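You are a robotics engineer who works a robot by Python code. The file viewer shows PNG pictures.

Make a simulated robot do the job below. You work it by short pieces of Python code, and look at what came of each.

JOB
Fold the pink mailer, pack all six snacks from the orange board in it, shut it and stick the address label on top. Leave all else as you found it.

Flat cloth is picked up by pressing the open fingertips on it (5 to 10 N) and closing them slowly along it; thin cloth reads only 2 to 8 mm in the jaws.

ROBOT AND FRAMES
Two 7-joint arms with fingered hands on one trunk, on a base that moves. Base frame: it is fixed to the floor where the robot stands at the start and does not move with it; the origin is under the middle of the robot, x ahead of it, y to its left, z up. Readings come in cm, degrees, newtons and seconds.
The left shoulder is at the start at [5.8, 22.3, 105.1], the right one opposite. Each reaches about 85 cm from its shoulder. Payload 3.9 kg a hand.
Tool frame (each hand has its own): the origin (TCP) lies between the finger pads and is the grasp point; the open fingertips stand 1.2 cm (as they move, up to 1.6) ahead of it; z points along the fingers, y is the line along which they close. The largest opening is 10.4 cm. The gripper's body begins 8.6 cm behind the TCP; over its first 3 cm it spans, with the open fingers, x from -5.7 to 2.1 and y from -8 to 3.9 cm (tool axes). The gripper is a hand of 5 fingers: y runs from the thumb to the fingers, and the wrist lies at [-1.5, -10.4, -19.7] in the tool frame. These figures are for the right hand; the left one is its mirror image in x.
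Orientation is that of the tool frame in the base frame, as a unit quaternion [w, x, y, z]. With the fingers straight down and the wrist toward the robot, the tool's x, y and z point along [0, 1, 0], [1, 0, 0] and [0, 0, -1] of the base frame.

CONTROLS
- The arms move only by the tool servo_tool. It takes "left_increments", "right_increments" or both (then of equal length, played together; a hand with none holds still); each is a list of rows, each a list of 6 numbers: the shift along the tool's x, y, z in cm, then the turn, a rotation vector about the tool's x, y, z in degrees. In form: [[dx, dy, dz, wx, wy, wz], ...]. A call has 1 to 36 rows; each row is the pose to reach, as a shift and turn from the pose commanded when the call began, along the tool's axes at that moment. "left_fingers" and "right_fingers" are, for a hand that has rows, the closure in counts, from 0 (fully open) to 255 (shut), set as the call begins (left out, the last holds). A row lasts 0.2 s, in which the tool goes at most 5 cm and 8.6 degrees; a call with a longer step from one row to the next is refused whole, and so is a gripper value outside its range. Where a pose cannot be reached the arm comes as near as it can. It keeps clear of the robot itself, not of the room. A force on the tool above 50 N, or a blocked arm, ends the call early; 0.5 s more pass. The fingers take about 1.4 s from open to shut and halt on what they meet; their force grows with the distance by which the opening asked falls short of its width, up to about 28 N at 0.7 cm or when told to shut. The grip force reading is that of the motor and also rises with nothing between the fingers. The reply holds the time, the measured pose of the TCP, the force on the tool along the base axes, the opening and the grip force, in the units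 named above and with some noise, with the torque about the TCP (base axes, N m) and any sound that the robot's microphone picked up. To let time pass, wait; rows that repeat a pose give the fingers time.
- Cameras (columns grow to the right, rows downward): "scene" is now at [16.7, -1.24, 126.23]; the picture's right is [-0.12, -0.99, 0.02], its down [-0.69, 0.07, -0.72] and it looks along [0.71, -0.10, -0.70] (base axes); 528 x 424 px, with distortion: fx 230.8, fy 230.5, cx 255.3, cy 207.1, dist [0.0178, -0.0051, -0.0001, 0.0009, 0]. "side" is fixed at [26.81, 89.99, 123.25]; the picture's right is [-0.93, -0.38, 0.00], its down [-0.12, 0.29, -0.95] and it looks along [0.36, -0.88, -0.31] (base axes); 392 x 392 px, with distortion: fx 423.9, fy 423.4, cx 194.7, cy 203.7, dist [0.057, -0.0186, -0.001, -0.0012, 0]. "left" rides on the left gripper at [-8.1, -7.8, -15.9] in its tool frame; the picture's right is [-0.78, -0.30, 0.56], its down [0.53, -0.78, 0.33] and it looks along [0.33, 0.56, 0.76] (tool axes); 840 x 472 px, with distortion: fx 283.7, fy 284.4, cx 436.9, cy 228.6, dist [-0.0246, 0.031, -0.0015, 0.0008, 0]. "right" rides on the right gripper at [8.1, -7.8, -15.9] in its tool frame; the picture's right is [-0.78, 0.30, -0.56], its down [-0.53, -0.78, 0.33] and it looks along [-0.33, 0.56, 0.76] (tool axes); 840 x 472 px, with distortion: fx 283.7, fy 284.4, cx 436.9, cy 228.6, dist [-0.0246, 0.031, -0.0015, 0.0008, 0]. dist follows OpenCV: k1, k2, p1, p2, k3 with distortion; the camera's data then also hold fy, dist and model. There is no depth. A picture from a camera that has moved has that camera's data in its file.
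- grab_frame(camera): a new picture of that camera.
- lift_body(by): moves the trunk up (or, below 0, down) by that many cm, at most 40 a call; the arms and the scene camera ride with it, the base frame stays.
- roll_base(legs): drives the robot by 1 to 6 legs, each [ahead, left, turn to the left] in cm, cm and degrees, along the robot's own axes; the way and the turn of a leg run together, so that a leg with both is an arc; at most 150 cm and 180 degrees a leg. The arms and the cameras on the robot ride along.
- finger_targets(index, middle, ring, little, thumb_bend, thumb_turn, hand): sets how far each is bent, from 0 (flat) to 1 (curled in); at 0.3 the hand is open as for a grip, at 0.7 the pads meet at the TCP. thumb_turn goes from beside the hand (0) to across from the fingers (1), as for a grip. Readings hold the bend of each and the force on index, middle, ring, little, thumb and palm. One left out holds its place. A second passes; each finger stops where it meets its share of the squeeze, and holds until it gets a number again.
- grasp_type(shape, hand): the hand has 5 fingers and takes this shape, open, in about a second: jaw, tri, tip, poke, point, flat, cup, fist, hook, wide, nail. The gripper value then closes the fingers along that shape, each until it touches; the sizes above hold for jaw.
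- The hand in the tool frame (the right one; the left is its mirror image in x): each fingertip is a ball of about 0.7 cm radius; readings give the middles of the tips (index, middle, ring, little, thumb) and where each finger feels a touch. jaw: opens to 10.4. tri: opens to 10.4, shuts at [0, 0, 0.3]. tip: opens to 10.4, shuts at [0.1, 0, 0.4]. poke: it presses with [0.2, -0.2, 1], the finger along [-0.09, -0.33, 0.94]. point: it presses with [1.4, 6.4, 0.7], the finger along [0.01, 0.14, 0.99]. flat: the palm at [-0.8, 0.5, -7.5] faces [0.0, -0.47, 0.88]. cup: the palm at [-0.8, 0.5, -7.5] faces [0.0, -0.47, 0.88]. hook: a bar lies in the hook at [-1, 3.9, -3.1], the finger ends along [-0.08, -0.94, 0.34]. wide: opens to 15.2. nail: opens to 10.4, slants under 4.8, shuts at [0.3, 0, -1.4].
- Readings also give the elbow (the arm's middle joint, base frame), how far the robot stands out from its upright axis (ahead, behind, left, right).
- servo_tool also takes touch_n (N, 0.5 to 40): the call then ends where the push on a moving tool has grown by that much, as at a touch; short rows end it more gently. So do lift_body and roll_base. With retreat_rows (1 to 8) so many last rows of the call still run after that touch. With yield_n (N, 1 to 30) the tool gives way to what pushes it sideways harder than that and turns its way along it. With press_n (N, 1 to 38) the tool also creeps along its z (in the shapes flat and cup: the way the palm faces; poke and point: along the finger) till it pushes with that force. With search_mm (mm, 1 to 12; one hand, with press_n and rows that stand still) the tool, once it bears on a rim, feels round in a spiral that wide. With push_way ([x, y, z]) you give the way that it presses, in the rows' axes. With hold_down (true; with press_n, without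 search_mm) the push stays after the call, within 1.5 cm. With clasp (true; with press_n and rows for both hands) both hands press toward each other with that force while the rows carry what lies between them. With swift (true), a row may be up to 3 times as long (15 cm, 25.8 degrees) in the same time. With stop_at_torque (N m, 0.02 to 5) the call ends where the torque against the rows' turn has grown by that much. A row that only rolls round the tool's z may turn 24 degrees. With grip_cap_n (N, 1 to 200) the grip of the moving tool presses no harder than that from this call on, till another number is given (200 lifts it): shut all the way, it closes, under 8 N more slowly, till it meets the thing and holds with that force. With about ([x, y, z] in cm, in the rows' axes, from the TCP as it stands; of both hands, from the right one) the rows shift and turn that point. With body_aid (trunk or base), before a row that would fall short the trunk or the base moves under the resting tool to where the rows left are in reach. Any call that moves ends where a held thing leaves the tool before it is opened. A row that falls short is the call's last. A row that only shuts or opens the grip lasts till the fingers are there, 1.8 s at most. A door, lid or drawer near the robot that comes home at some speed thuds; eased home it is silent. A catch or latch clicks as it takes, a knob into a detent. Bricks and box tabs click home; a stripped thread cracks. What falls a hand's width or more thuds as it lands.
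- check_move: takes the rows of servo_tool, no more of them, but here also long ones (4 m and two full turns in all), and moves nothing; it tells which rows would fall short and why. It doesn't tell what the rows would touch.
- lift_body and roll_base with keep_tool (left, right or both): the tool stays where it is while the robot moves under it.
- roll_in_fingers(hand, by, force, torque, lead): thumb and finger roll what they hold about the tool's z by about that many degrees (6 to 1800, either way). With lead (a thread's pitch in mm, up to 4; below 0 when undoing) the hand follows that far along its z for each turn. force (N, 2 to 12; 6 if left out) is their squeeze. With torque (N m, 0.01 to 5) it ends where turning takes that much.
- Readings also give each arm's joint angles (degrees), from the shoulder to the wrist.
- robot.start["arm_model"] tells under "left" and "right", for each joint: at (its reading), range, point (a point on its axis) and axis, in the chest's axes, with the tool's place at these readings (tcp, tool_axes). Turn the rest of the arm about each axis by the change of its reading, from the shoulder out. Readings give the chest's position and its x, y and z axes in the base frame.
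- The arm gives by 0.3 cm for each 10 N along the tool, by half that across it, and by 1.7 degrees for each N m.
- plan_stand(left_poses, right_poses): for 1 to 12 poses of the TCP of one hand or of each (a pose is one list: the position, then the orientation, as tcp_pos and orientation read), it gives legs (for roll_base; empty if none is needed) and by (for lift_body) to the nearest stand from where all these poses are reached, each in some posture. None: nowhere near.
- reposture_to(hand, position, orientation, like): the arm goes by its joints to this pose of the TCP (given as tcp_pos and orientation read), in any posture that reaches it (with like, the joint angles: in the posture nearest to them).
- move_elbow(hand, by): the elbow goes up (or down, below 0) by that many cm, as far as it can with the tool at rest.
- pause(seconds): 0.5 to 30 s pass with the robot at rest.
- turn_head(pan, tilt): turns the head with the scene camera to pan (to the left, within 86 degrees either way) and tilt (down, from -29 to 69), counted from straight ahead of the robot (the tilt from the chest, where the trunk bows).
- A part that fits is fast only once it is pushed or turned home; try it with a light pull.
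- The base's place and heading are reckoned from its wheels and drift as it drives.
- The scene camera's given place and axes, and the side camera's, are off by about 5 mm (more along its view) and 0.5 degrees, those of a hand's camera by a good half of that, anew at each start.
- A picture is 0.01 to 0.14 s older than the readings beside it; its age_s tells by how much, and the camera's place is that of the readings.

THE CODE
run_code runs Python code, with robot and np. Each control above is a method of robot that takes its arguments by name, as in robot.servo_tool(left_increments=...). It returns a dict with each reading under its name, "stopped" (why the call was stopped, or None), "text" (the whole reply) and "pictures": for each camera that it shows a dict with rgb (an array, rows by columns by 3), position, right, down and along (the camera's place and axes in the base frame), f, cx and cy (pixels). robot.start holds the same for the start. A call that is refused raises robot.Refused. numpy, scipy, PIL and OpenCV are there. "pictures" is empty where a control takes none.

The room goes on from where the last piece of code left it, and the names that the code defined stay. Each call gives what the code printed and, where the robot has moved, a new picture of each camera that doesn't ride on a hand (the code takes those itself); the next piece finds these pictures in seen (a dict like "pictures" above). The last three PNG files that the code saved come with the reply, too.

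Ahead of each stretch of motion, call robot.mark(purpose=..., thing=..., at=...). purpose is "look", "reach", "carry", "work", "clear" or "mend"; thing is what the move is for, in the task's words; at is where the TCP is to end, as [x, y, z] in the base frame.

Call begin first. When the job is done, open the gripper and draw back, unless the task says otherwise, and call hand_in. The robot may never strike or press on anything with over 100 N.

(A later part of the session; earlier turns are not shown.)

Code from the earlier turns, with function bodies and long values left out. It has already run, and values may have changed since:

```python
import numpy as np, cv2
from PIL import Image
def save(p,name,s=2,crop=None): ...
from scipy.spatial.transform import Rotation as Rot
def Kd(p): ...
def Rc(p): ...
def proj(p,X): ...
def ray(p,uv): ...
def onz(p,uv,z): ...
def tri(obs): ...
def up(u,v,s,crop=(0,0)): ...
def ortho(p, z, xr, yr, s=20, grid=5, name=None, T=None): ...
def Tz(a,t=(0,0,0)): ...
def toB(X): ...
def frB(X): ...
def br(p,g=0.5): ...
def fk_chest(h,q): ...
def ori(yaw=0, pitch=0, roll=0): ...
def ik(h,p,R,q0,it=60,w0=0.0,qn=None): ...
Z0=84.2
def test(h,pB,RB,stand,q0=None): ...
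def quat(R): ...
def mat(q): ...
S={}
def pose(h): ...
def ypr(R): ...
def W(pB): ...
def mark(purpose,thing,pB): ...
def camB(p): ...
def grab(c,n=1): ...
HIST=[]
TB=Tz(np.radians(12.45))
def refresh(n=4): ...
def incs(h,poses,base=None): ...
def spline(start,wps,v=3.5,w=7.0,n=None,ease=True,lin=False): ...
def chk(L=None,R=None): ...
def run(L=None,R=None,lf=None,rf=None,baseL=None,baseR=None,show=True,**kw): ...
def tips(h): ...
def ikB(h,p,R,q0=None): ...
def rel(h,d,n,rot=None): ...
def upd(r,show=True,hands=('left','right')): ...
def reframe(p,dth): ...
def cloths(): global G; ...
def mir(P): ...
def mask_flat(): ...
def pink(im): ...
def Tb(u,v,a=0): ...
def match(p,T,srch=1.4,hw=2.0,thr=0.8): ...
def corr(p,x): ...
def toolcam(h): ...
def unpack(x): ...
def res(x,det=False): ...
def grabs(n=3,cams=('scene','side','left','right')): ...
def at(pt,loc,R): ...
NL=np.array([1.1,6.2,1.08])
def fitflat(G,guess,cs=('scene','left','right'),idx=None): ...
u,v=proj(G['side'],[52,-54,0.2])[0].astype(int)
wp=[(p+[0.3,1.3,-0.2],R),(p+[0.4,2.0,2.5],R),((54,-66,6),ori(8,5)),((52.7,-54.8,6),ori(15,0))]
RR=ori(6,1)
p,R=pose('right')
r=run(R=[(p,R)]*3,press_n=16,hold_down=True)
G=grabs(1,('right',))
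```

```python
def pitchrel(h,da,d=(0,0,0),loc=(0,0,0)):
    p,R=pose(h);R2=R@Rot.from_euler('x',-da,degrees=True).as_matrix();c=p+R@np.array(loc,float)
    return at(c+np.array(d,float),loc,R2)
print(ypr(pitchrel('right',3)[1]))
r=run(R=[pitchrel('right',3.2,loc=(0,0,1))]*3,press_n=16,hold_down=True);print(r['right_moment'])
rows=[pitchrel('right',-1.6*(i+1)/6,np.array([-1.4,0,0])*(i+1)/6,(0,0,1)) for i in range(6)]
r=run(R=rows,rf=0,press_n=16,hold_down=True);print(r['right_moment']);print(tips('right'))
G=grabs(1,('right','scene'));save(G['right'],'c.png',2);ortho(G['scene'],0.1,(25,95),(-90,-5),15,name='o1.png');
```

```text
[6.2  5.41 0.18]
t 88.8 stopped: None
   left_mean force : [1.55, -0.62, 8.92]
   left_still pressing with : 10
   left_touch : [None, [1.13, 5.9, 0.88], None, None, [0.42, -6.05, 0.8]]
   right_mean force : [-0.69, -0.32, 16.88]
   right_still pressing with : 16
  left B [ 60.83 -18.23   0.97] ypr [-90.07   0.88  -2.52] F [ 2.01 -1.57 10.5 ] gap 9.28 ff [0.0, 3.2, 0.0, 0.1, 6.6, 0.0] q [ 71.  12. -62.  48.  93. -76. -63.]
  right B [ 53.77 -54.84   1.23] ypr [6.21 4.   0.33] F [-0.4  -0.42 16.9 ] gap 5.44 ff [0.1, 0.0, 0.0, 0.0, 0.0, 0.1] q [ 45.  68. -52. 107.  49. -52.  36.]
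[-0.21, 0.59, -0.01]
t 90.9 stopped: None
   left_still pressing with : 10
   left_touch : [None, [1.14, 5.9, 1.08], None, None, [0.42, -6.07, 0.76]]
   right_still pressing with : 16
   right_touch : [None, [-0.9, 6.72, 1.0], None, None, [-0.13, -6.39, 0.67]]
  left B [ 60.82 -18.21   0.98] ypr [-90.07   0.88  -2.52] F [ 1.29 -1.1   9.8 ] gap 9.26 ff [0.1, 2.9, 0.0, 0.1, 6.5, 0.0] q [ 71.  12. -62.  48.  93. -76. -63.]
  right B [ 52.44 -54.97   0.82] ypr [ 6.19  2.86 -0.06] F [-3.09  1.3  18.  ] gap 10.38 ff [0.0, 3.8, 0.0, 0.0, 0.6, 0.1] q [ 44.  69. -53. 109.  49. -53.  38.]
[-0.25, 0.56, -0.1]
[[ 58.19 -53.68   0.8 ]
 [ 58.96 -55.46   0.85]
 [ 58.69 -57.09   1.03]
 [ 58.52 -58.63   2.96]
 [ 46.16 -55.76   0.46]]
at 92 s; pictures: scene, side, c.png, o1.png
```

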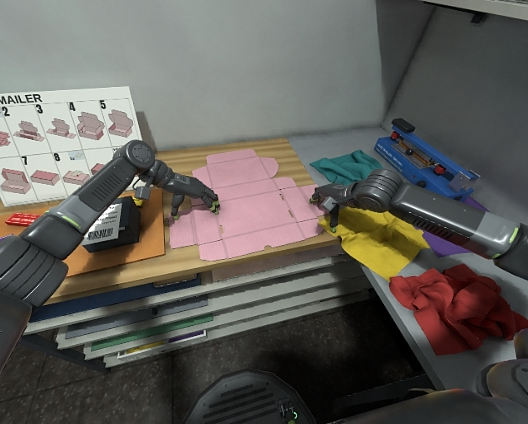

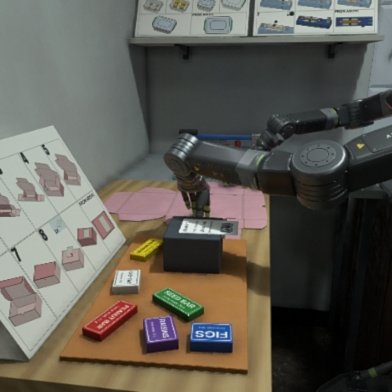

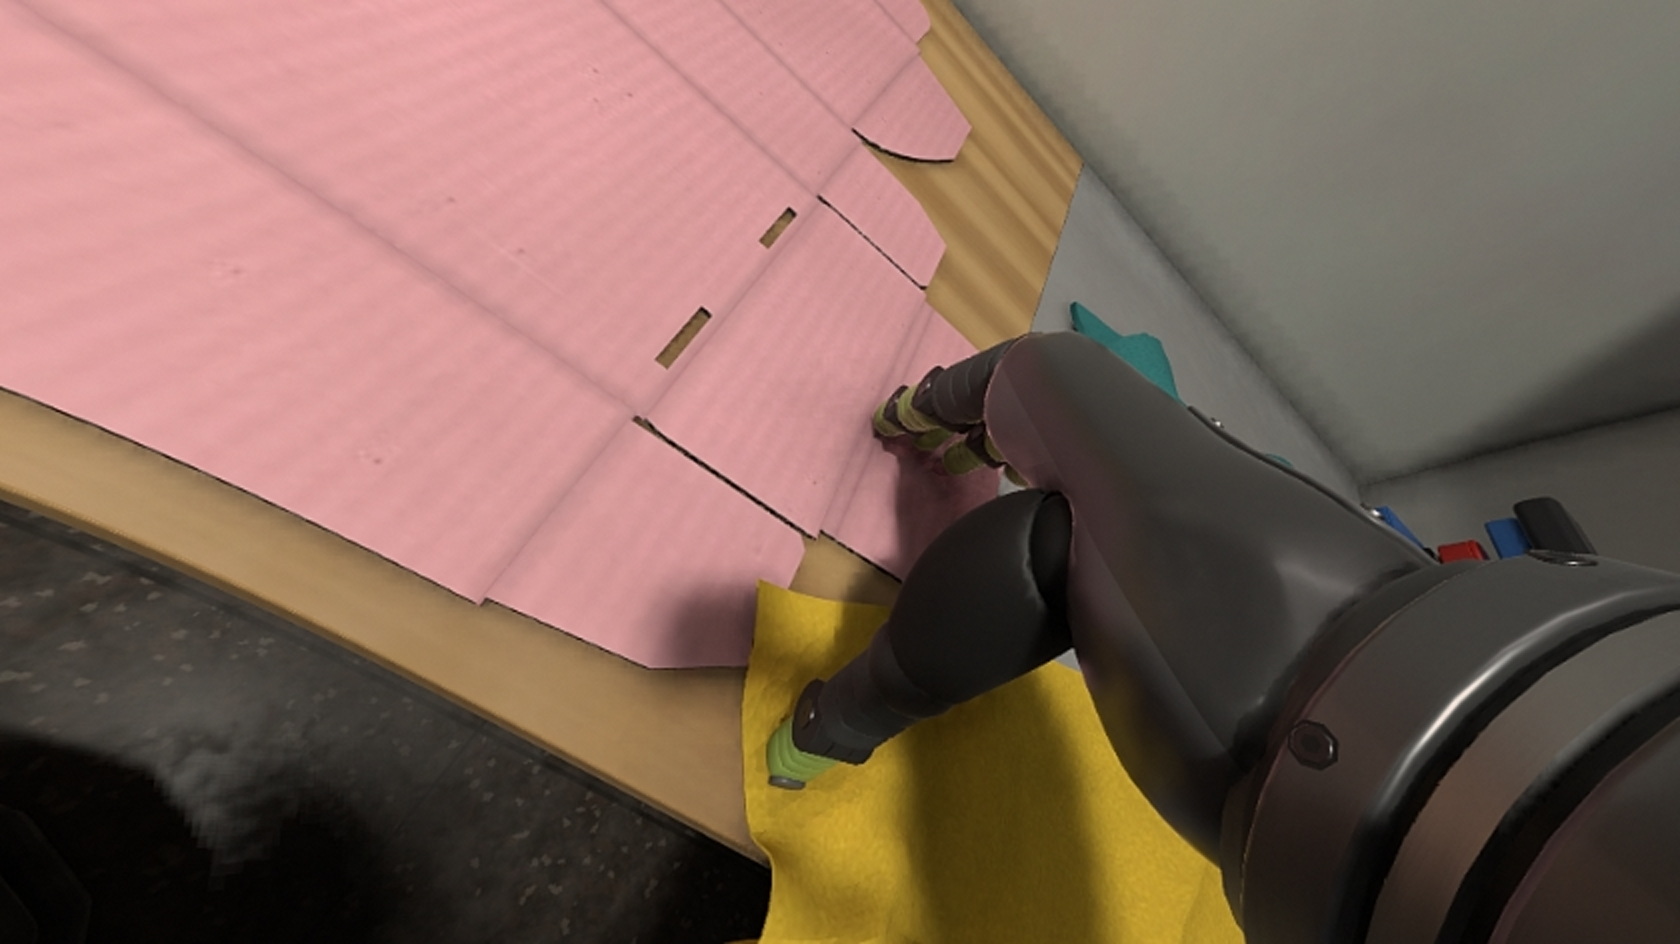

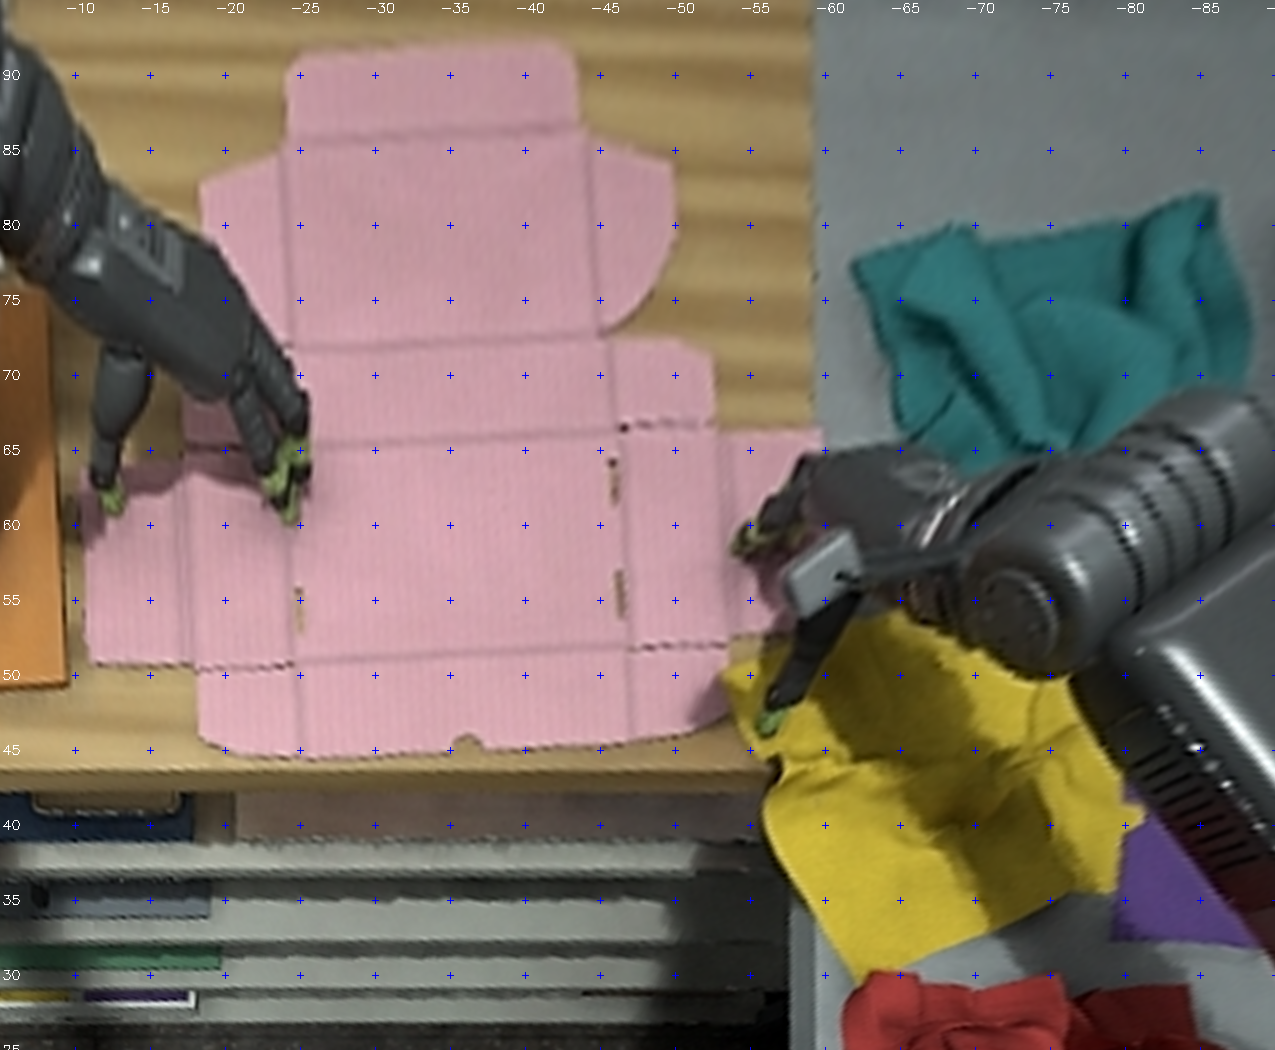

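```python
mark('mend','pink mailer (free it from the cloths)',(54.5,-66,1.8))
loc=(0,-6.1,0.8)
rows=[pitchrel('right',4,loc=loc)]+[pitchrel('right',min(7,4+i),np.array([2.6,-11.0,0])*(i+1)/9,loc) for i in range(9)]
p,R=pose('right')
r=run(R=rows,press_n=8,push_way=[float(x) for x in R.T@np.array([0,0,-1.])]);print(tips('right'))
G=grabs(1,('right','scene'));save(G['right'],'c.png',2);ortho(G['scene'],0.1,(25,95),(-90,-5),15,name='o1.png');
BP=fitflat(G,(58.4,-35.3,2.5),('scene',))
```

```text
t 95.1 stopped: None
   left_still pressing with : 10
   left_touch : [None, [1.18, 5.93, 0.98], None, None, [0.43, -6.07, 0.78]]
  left B [ 60.86 -18.27   0.99] ypr [-90.19   1.1   -2.65] F [0.75 0.14 9.9 ] gap 9.38 ff [0.0, 3.8, 0.0, 0.0, 6.6, 0.0] q [ 71.  12. -62.  48.  93. -76. -63.]
  right B [ 54.79 -65.9    1.66] ypr [6.01 8.9  0.2 ] F [0.02 1.94 6.5 ] gap 9.35 ff [0.1, 0.0, 0.0, 0.0, 0.0, 0.0] q [ 42.  77. -52.  96.  66. -34.  18.]
[[ 60.51 -64.64   2.26]
 [ 60.78 -66.36   2.18]
 [ 60.98 -68.05   2.49]
 [ 60.61 -69.62   4.36]
 [ 49.27 -66.31   0.63]]
flat fit [ 58.53 -35.42   3.  ] {'scene': 19} 0.18434773690533746
at 96 s; pictures: scene, side, c.png, o1.png
```

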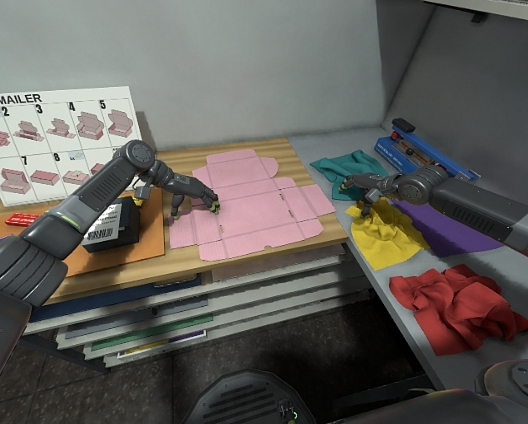

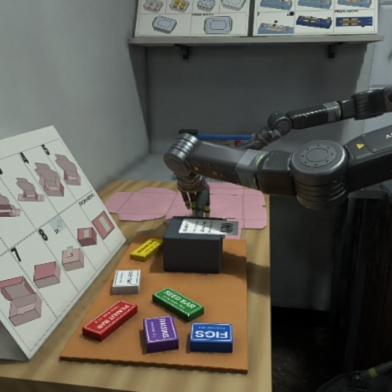

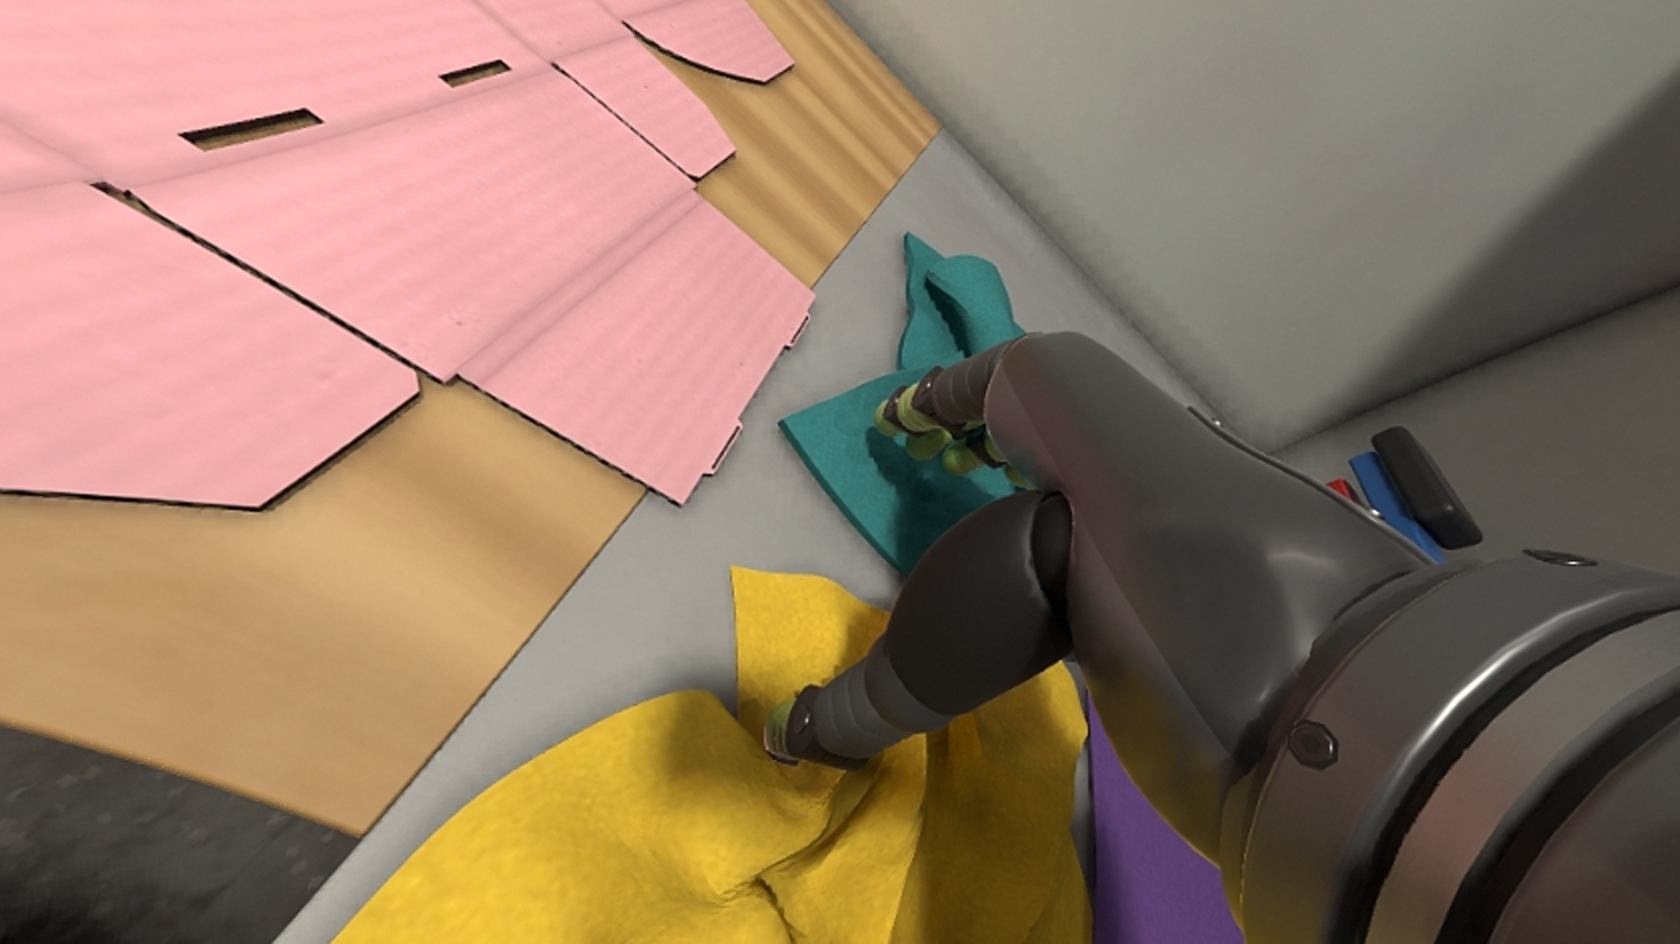

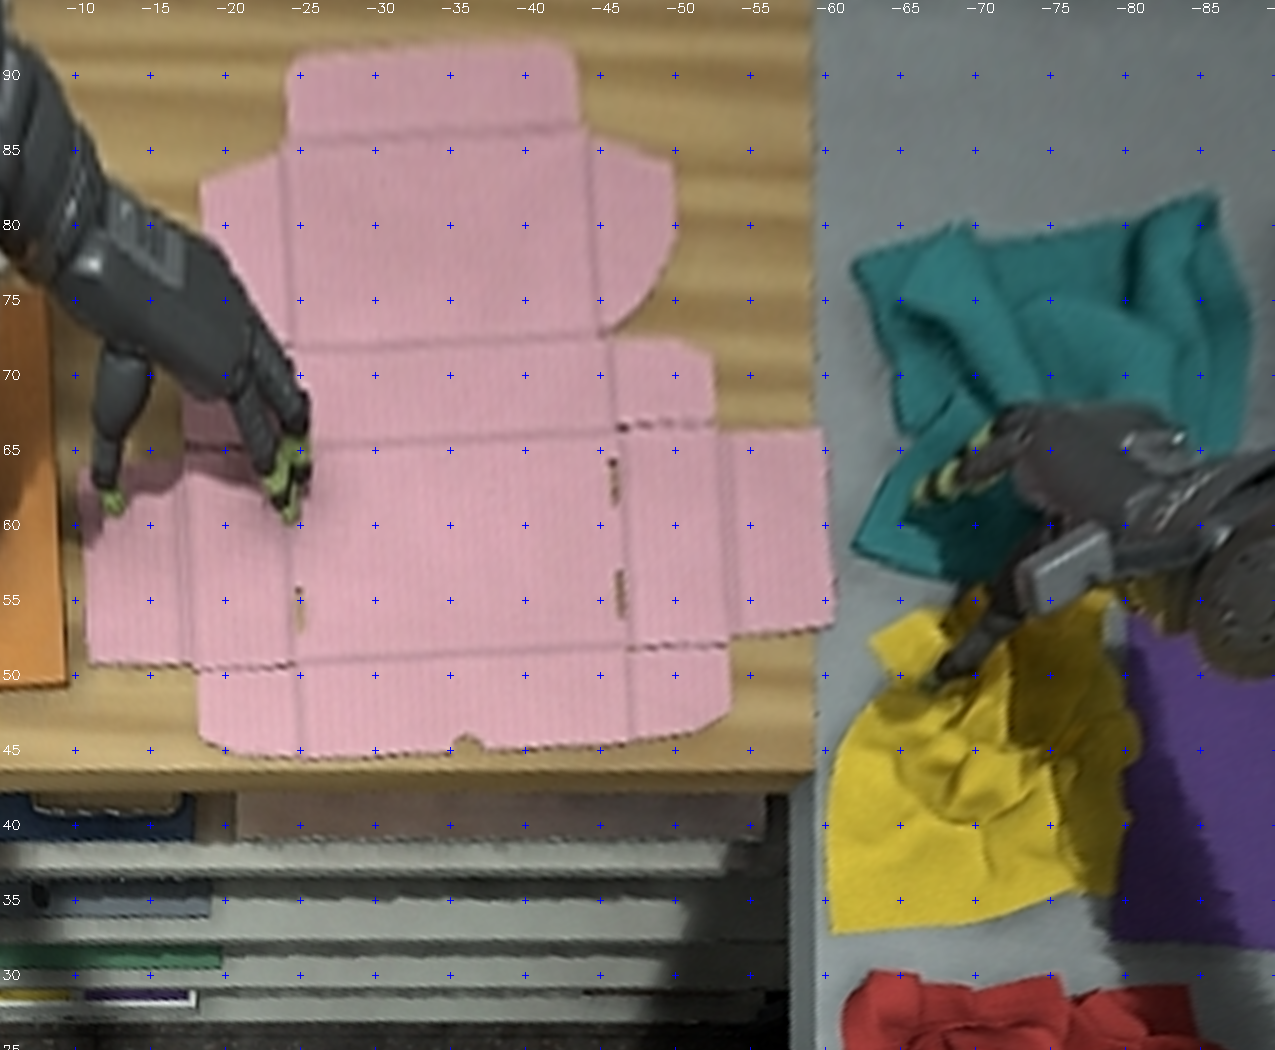

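```python
NR=np.array([-1.1,6.2,1.08]);RR=ori(92,-8,4)
mark('reach','pink mailer',at((62.0,-45.8,0.1),NR,RR)[0])
p,R=pose('right')
wp=[(p+[0,0,4.5],R),((58,-58,6),ori(50,0,2)),at((62.0,-45.7,1.6),NR,RR)]
Rp=spline((p,R),wp,v=3,w=8)
chk(R=Rp)
r=run(R=Rp);print(tips('right'))
r=run(R=spline(pose('right'),[at((62.05,-45.7,0.6),NR,RR),at((62.05,-45.7,-0.6),NR,RR)],v=0.35,ease=False),touch_n=2.5);print(tips('right'))
G=grabs(1,('right','scene'));save(G['right'],'c.png',2);ortho(G['scene'],0.1,(25,95),(-90,-5),15,name='o1.png');
```

```text
every row is in reach
right fingertips at the last pose, as now bent (base frame): [[68.9, -32.1, 86.3], [70.5, -31.6, 86.1], [72.1, -31.0, 86.3], [73.7, -30.6, 88.2], [72.4, -42.8, 88.1]]
t 100.5 stopped: None
   left_still pressing with : 10
   left_touch : [None, [1.4, 6.11, 0.95], None, None, [0.39, -6.09, 0.74]]
  left B [ 61.06 -18.31   0.95] ypr [-90.07   0.73  -2.85] F [-1.83  0.51  8.8 ] gap 9.31 ff [0.1, 2.8, 0.0, 0.1, 7.0, 0.0] q [ 71.  12. -62.  48.  93. -76. -63.]
  right B [ 61.26 -51.86   3.2 ] ypr [92.17 -8.24  3.37] F [ 0.07  0.8  -1.3 ] gap 10.36 ff [0.0, 0.0, 0.0, 0.1, 0.1, 0.1] q [ 75.  31. -57.  40.  91. -94. -86.]
[[ 60.32 -46.15   2.1 ]
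 [ 62.05 -46.02   1.89]
 [ 63.75 -45.84   2.09]
 [ 65.38 -45.74   3.95]
 [ 61.53 -57.8    3.81]]
t 102.6 stopped: stopped in row 6 (right hand): the force on the tool changed by as much as was asked; the commanded pose now lies on the row's line, as far along as the tool got
   left_still pressing with : 10
   left_touch : [None, [1.3, 6.0, 0.88], None, None, [0.43, -6.2, 0.78]]
   right_touch : [None, [-1.33, 6.05, 0.99], None, None, None]
  left B [ 61.07 -18.31   0.97] ypr [-89.95   0.85  -2.74] F [-1.51  0.13 10.3 ] gap 9.39 ff [0.0, 4.0, 0.0, 0.1, 6.9, 0.0] q [ 71.  12. -62.  48.  93. -76. -63.]
  right B [ 61.21 -51.73   1.96] ypr [92.15 -7.96  3.8 ] F [-0.22 -0.05  1.2 ] gap 10.36 ff [0.1, 0.8, 0.1, 0.1, 0.0, 0.0] q [ 74.  30. -57.  38.  91. -94. -88.]
[[ 60.26 -46.02   0.89]
 [ 61.99 -45.89   0.68]
 [ 63.7  -45.71   0.86]
 [ 65.34 -45.62   2.71]
 [ 61.48 -57.68   2.54]]
at 104 s; pictures: scene, side, c.png, o1.png
```

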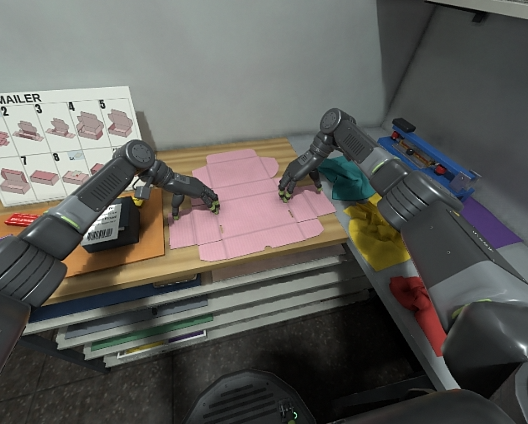

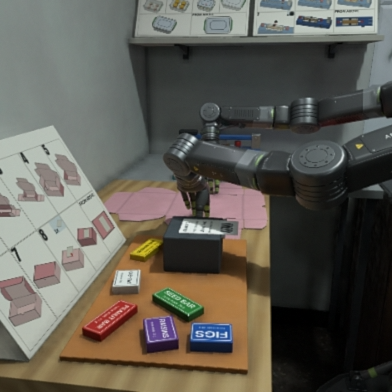

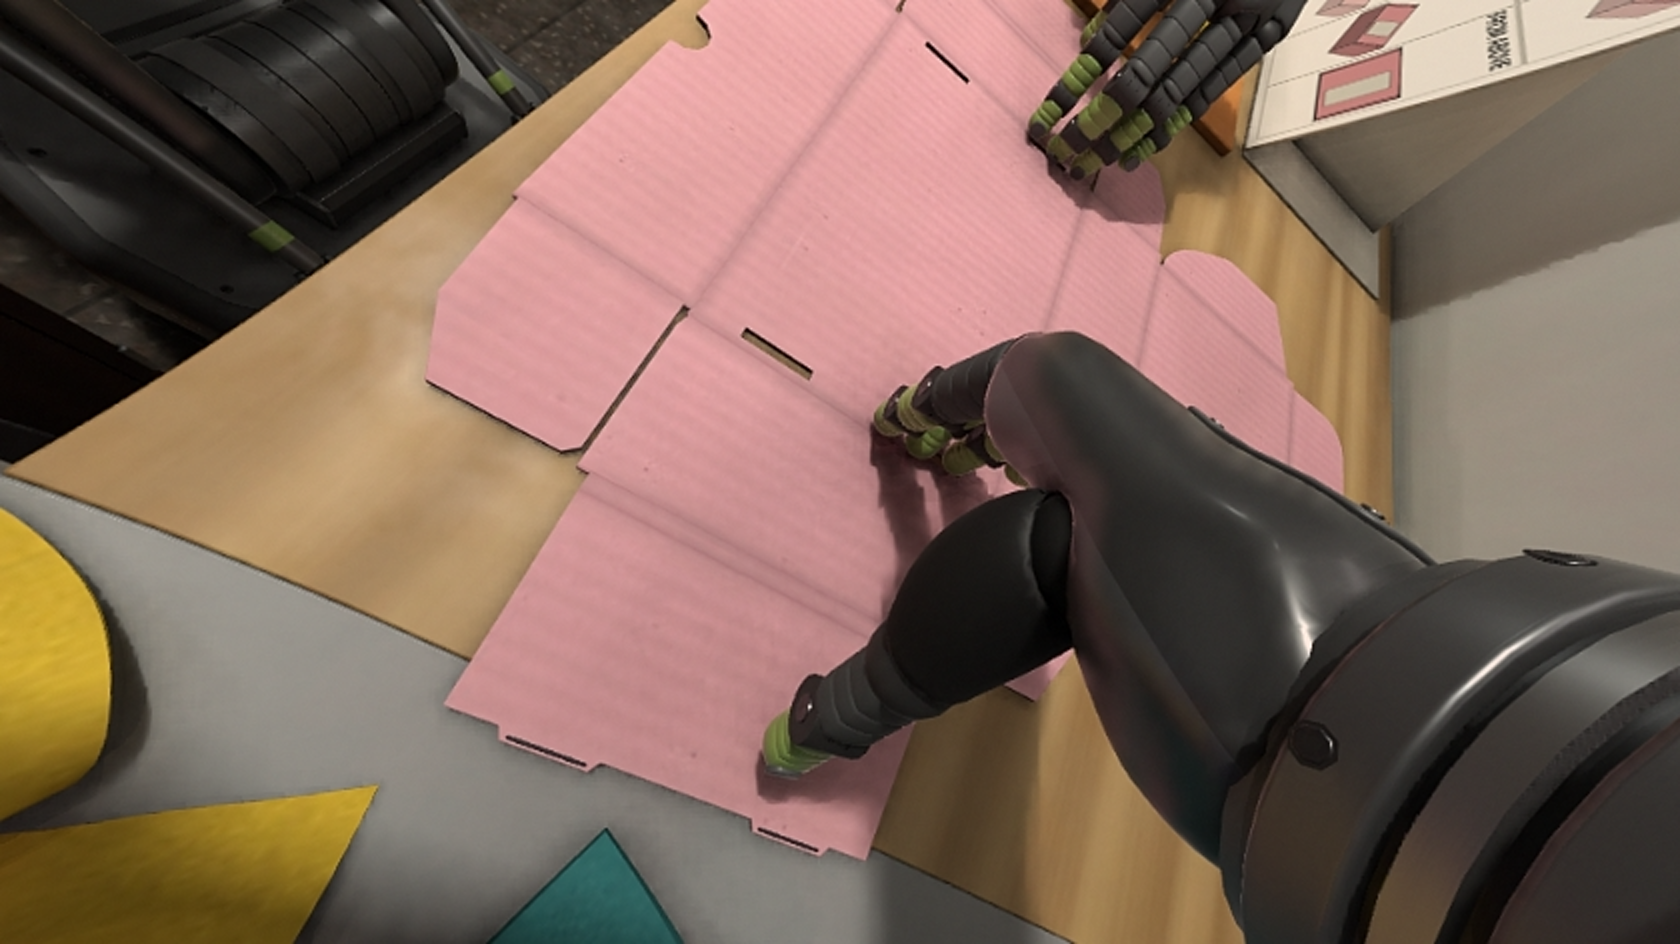

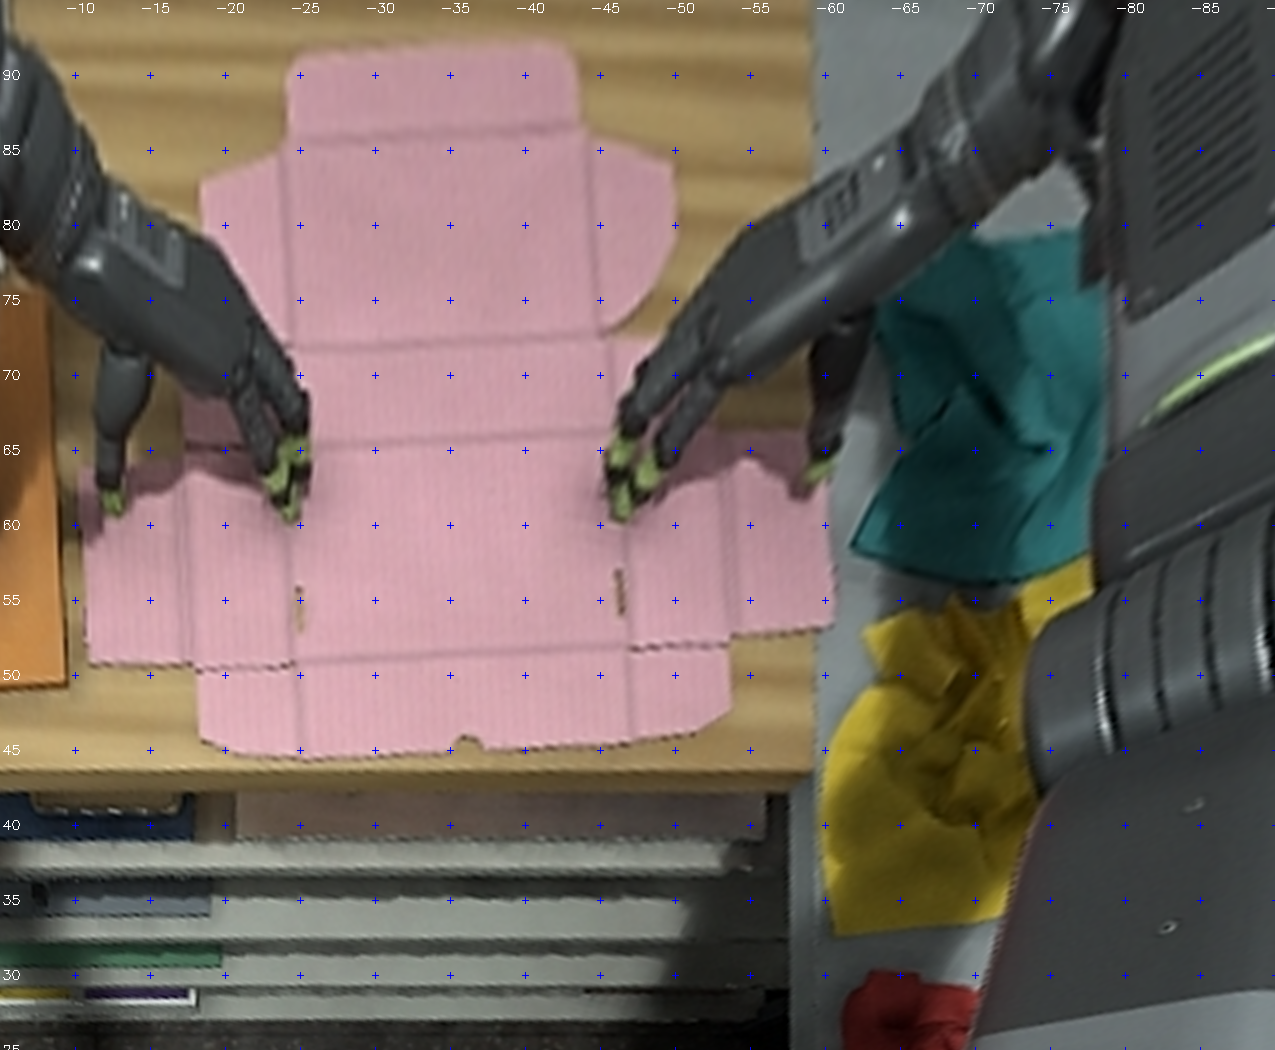

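```python
G=grabs(2,('right','left','scene'))
ortho(G['right'],0.1,(30,66),(-70,-44),35,grid=1,name='o2.png');ortho(G['left'],0.1,(38,70),(-22,0),35,grid=1,name='o1.png');
print(G['right']['position'],G['left']['position'])
BP=fitflat(G,BP)
```

```text
[ 54.56 -57.73  19.01] [ 53.92 -10.38  17.05]
flat fit [ 58.42 -35.45   3.05] {'scene': 17, 'left': 8, 'right': 8} 0.4390420043852288
at 108 s; pictures: o2.png, o1.png
```

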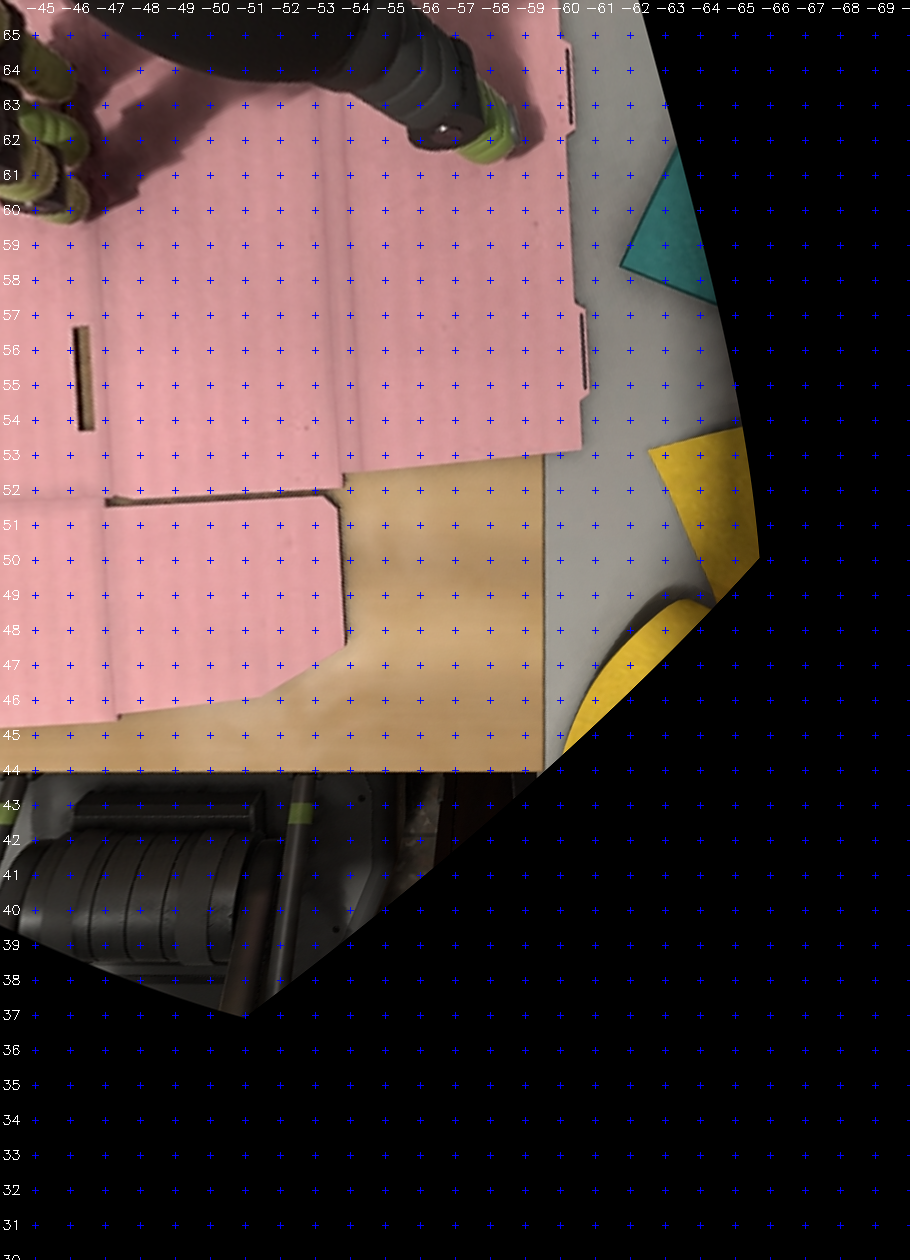

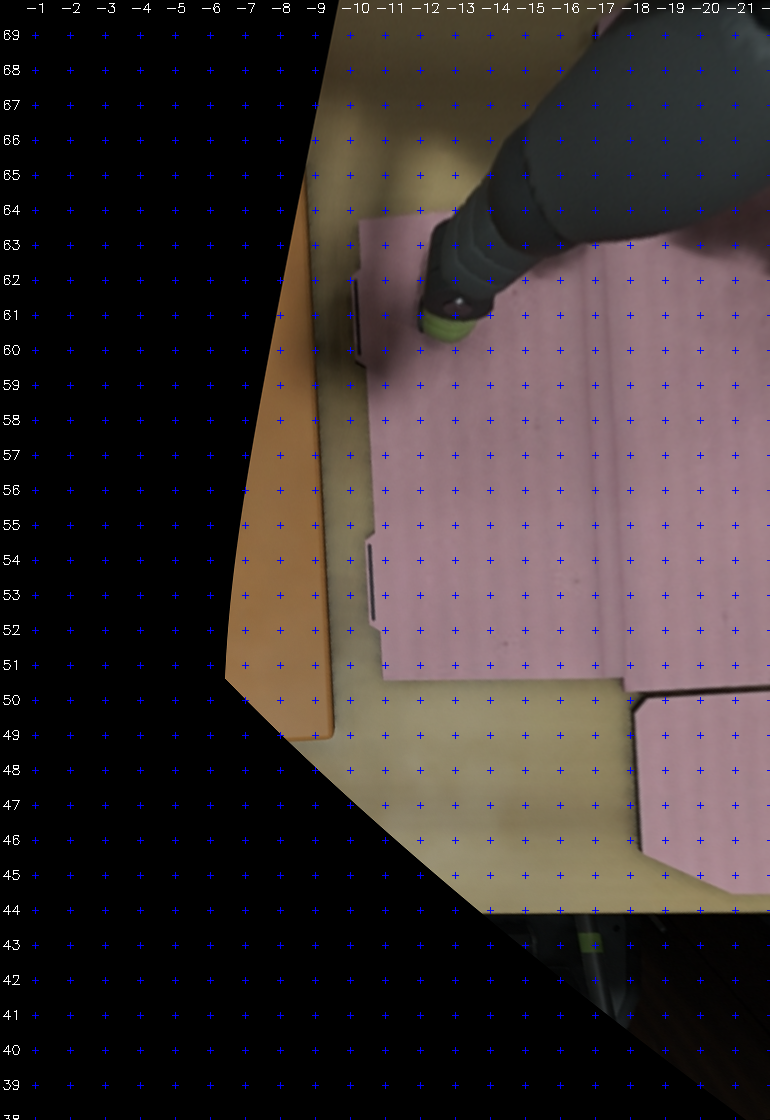

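```python
mark('carry','pink mailer',(49.3,-18,2))
L0=pitchrel('left',-4.5,loc=NL);L1=pitchrel('left',-8.5,loc=NL)
pR,RRm=pose('right')
n=8
Lp=[L0,L1]+[(L1[0]+np.array([-6,0.2,0])*(i+1)/n,L1[1]) for i in range(n)]
Rp=[(pR,RRm)]*2+[(pR+np.array([-6.2,0.1,0])*(i+1)/n,RRm) for i in range(n)]
r=run(L=Lp,R=Rp,press_n=4.5);print(tips('left')[1],tips('right')[1])
G=grabs(1,('right','scene','left'));ortho(G['scene'],0.1,(25,95),(-90,-5),15,name='o1.png');
BP=fitflat(G,(53.2,-35.2,0.5))
```

```text
t 111.2 stopped: None
   left_touch : [None, [1.02, 5.99, 0.96], None, None, None]
   right_touch : [None, [-0.97, 6.09, 0.93], None, None, None]
  left B [ 55.07 -18.21   1.89] ypr [-89.83  -7.14  -3.02] F [2.47 0.07 4.8 ] gap 10.22 ff [0.0, 6.1, 0.0, 0.1, 0.0, 0.1] q [ 69.  19. -66.  71.  86. -78. -44.]
  right B [ 55.03 -51.54   1.87] ypr [91.95 -7.78  3.42] F [2.55 0.87 4.5 ] gap 10.36 ff [0.0, 7.0, 0.1, 0.0, 0.1, 0.0] q [ 64.  44. -53.  66.  94. -92. -75.]
[ 56.14 -24.02   0.7 ] [ 55.84 -45.69   0.61]
flat fit [ 53.19 -34.94  -0.6 ] {'scene': 18, 'left': 6, 'right': 6} 0.34934681705762216
at 111 s; pictures: scene, side, o1.png
```

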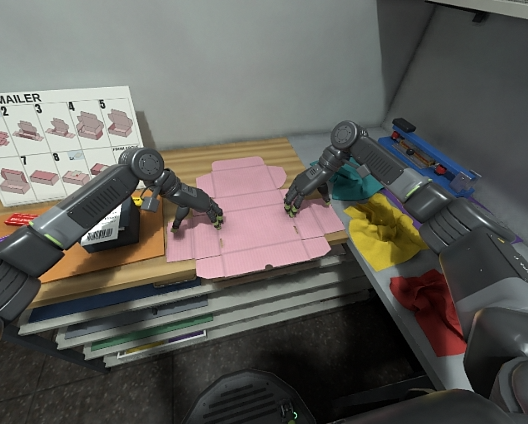

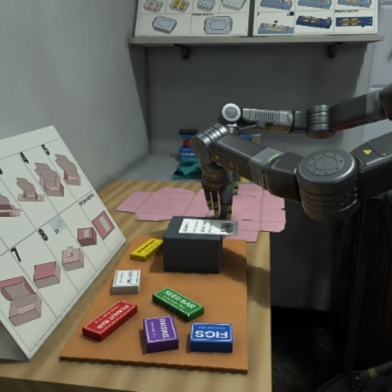

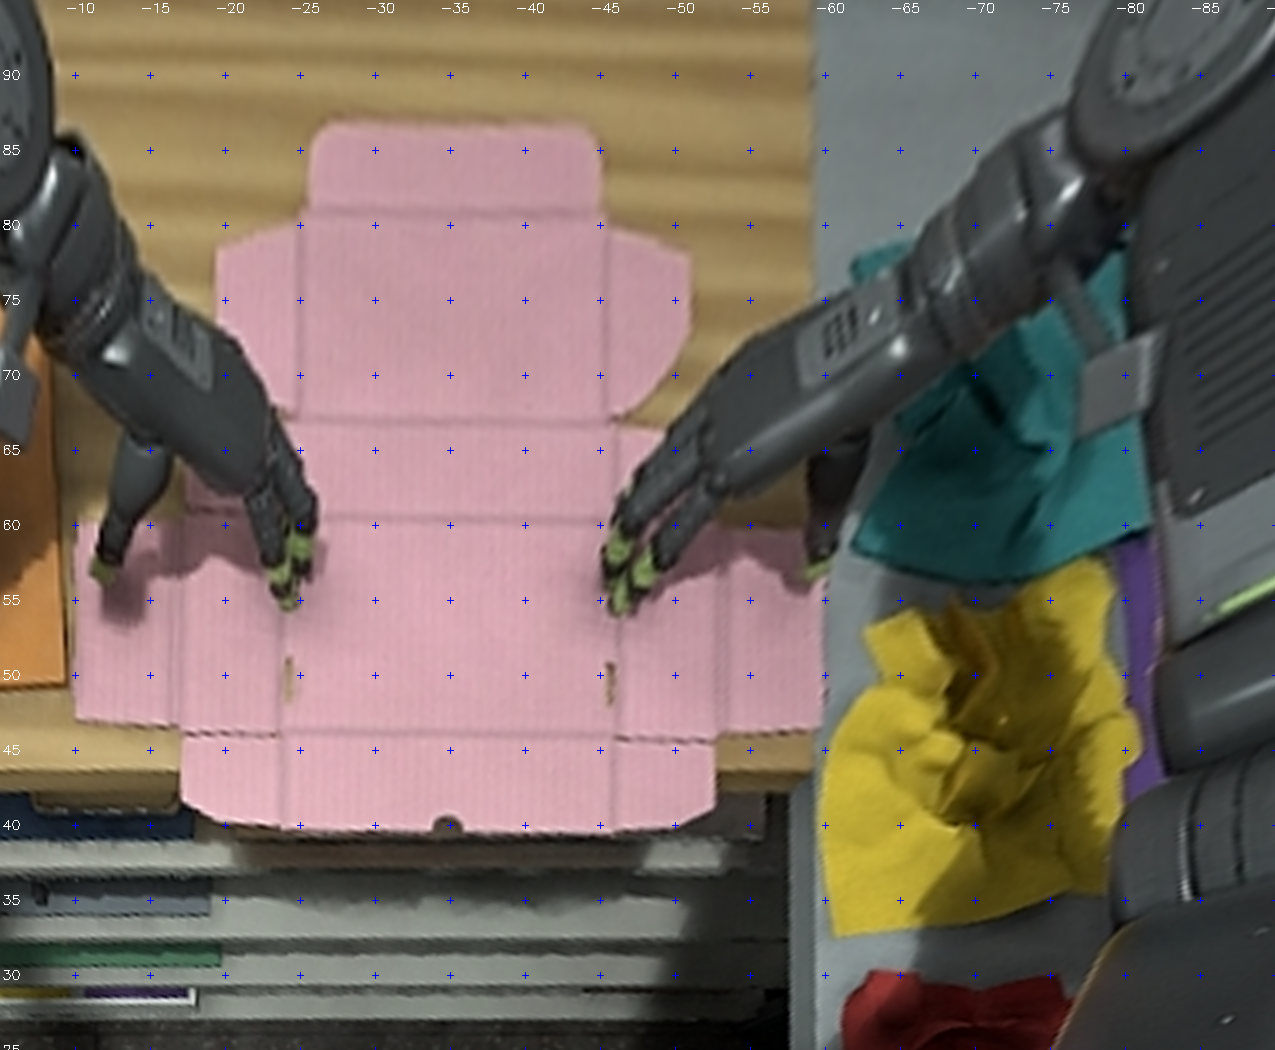

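```python
r=run(L=rel('left',(-5.55,0,0),7),R=rel('right',(-5.7,0,0),7),press_n=4.5);print(tips('left')[1],tips('right')[1])
G=grabs(3,('right','scene','left','side'));ortho(G['scene'],0.1,(25,95),(-90,-5),15,name='o1.png');
BP=fitflat(G,(47.6,-34.9,-1))
def poseH(H,h):
    s=H['S'];return toB(s[h+'_tcp_pos'])-[0,0,Z0],TB[:3,:3].T@mat(s[h+'_orientation'])
def profile(H,h,cam='scene',x=1.0,name=None,s=28):
    p,R=poseH(H,h);m=1 if h=='right' else -1
    T=np.eye(4);T[:3,:3]=np.c_[-R[:,2],R[:,1],R[:,0]];T[:3,3]=p
    return ortho(H[cam],m*x,(-3,26),(-17,13),s,grid=2,T=T,name=name)
a=profile(HIST[1],'right',s=24);b=profile(HIST[4],'right',s=24)
Image.fromarray(np.hstack([a,b])).save('a.png')
```

```text
t 113.1 stopped: None
   left_touch : [None, [1.03, 5.93, 1.03], None, None, None]
   right_touch : [None, [-0.98, 6.06, 1.04], None, None, None]
  left B [ 49.49 -18.25   1.94] ypr [-89.83  -7.14  -3.02] F [ 0.49 -1.03  4.4 ] gap 9.9 ff [0.1, 4.2, 0.0, 0.1, 0.0, 0.0] q [ 66.  25. -66.  88.  84. -77. -35.]
  right B [ 49.35 -51.61   1.86] ypr [92.05 -7.86  3.66] F [1.2  1.27 3.9 ] gap 10.35 ff [0.0, 4.7, 0.0, 0.1, 0.0, 0.1] q [ 57.  53. -50.  84.  96. -89. -68.]
[ 50.57 -24.06   0.75] [ 50.15 -45.77   0.59]
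flat fit [ 47.51 -34.96  -1.24] {'scene': 14, 'left': 7, 'right': 6} 0.49068649732258507
at 113 s; pictures: scene, side, o1.png, a.png
```

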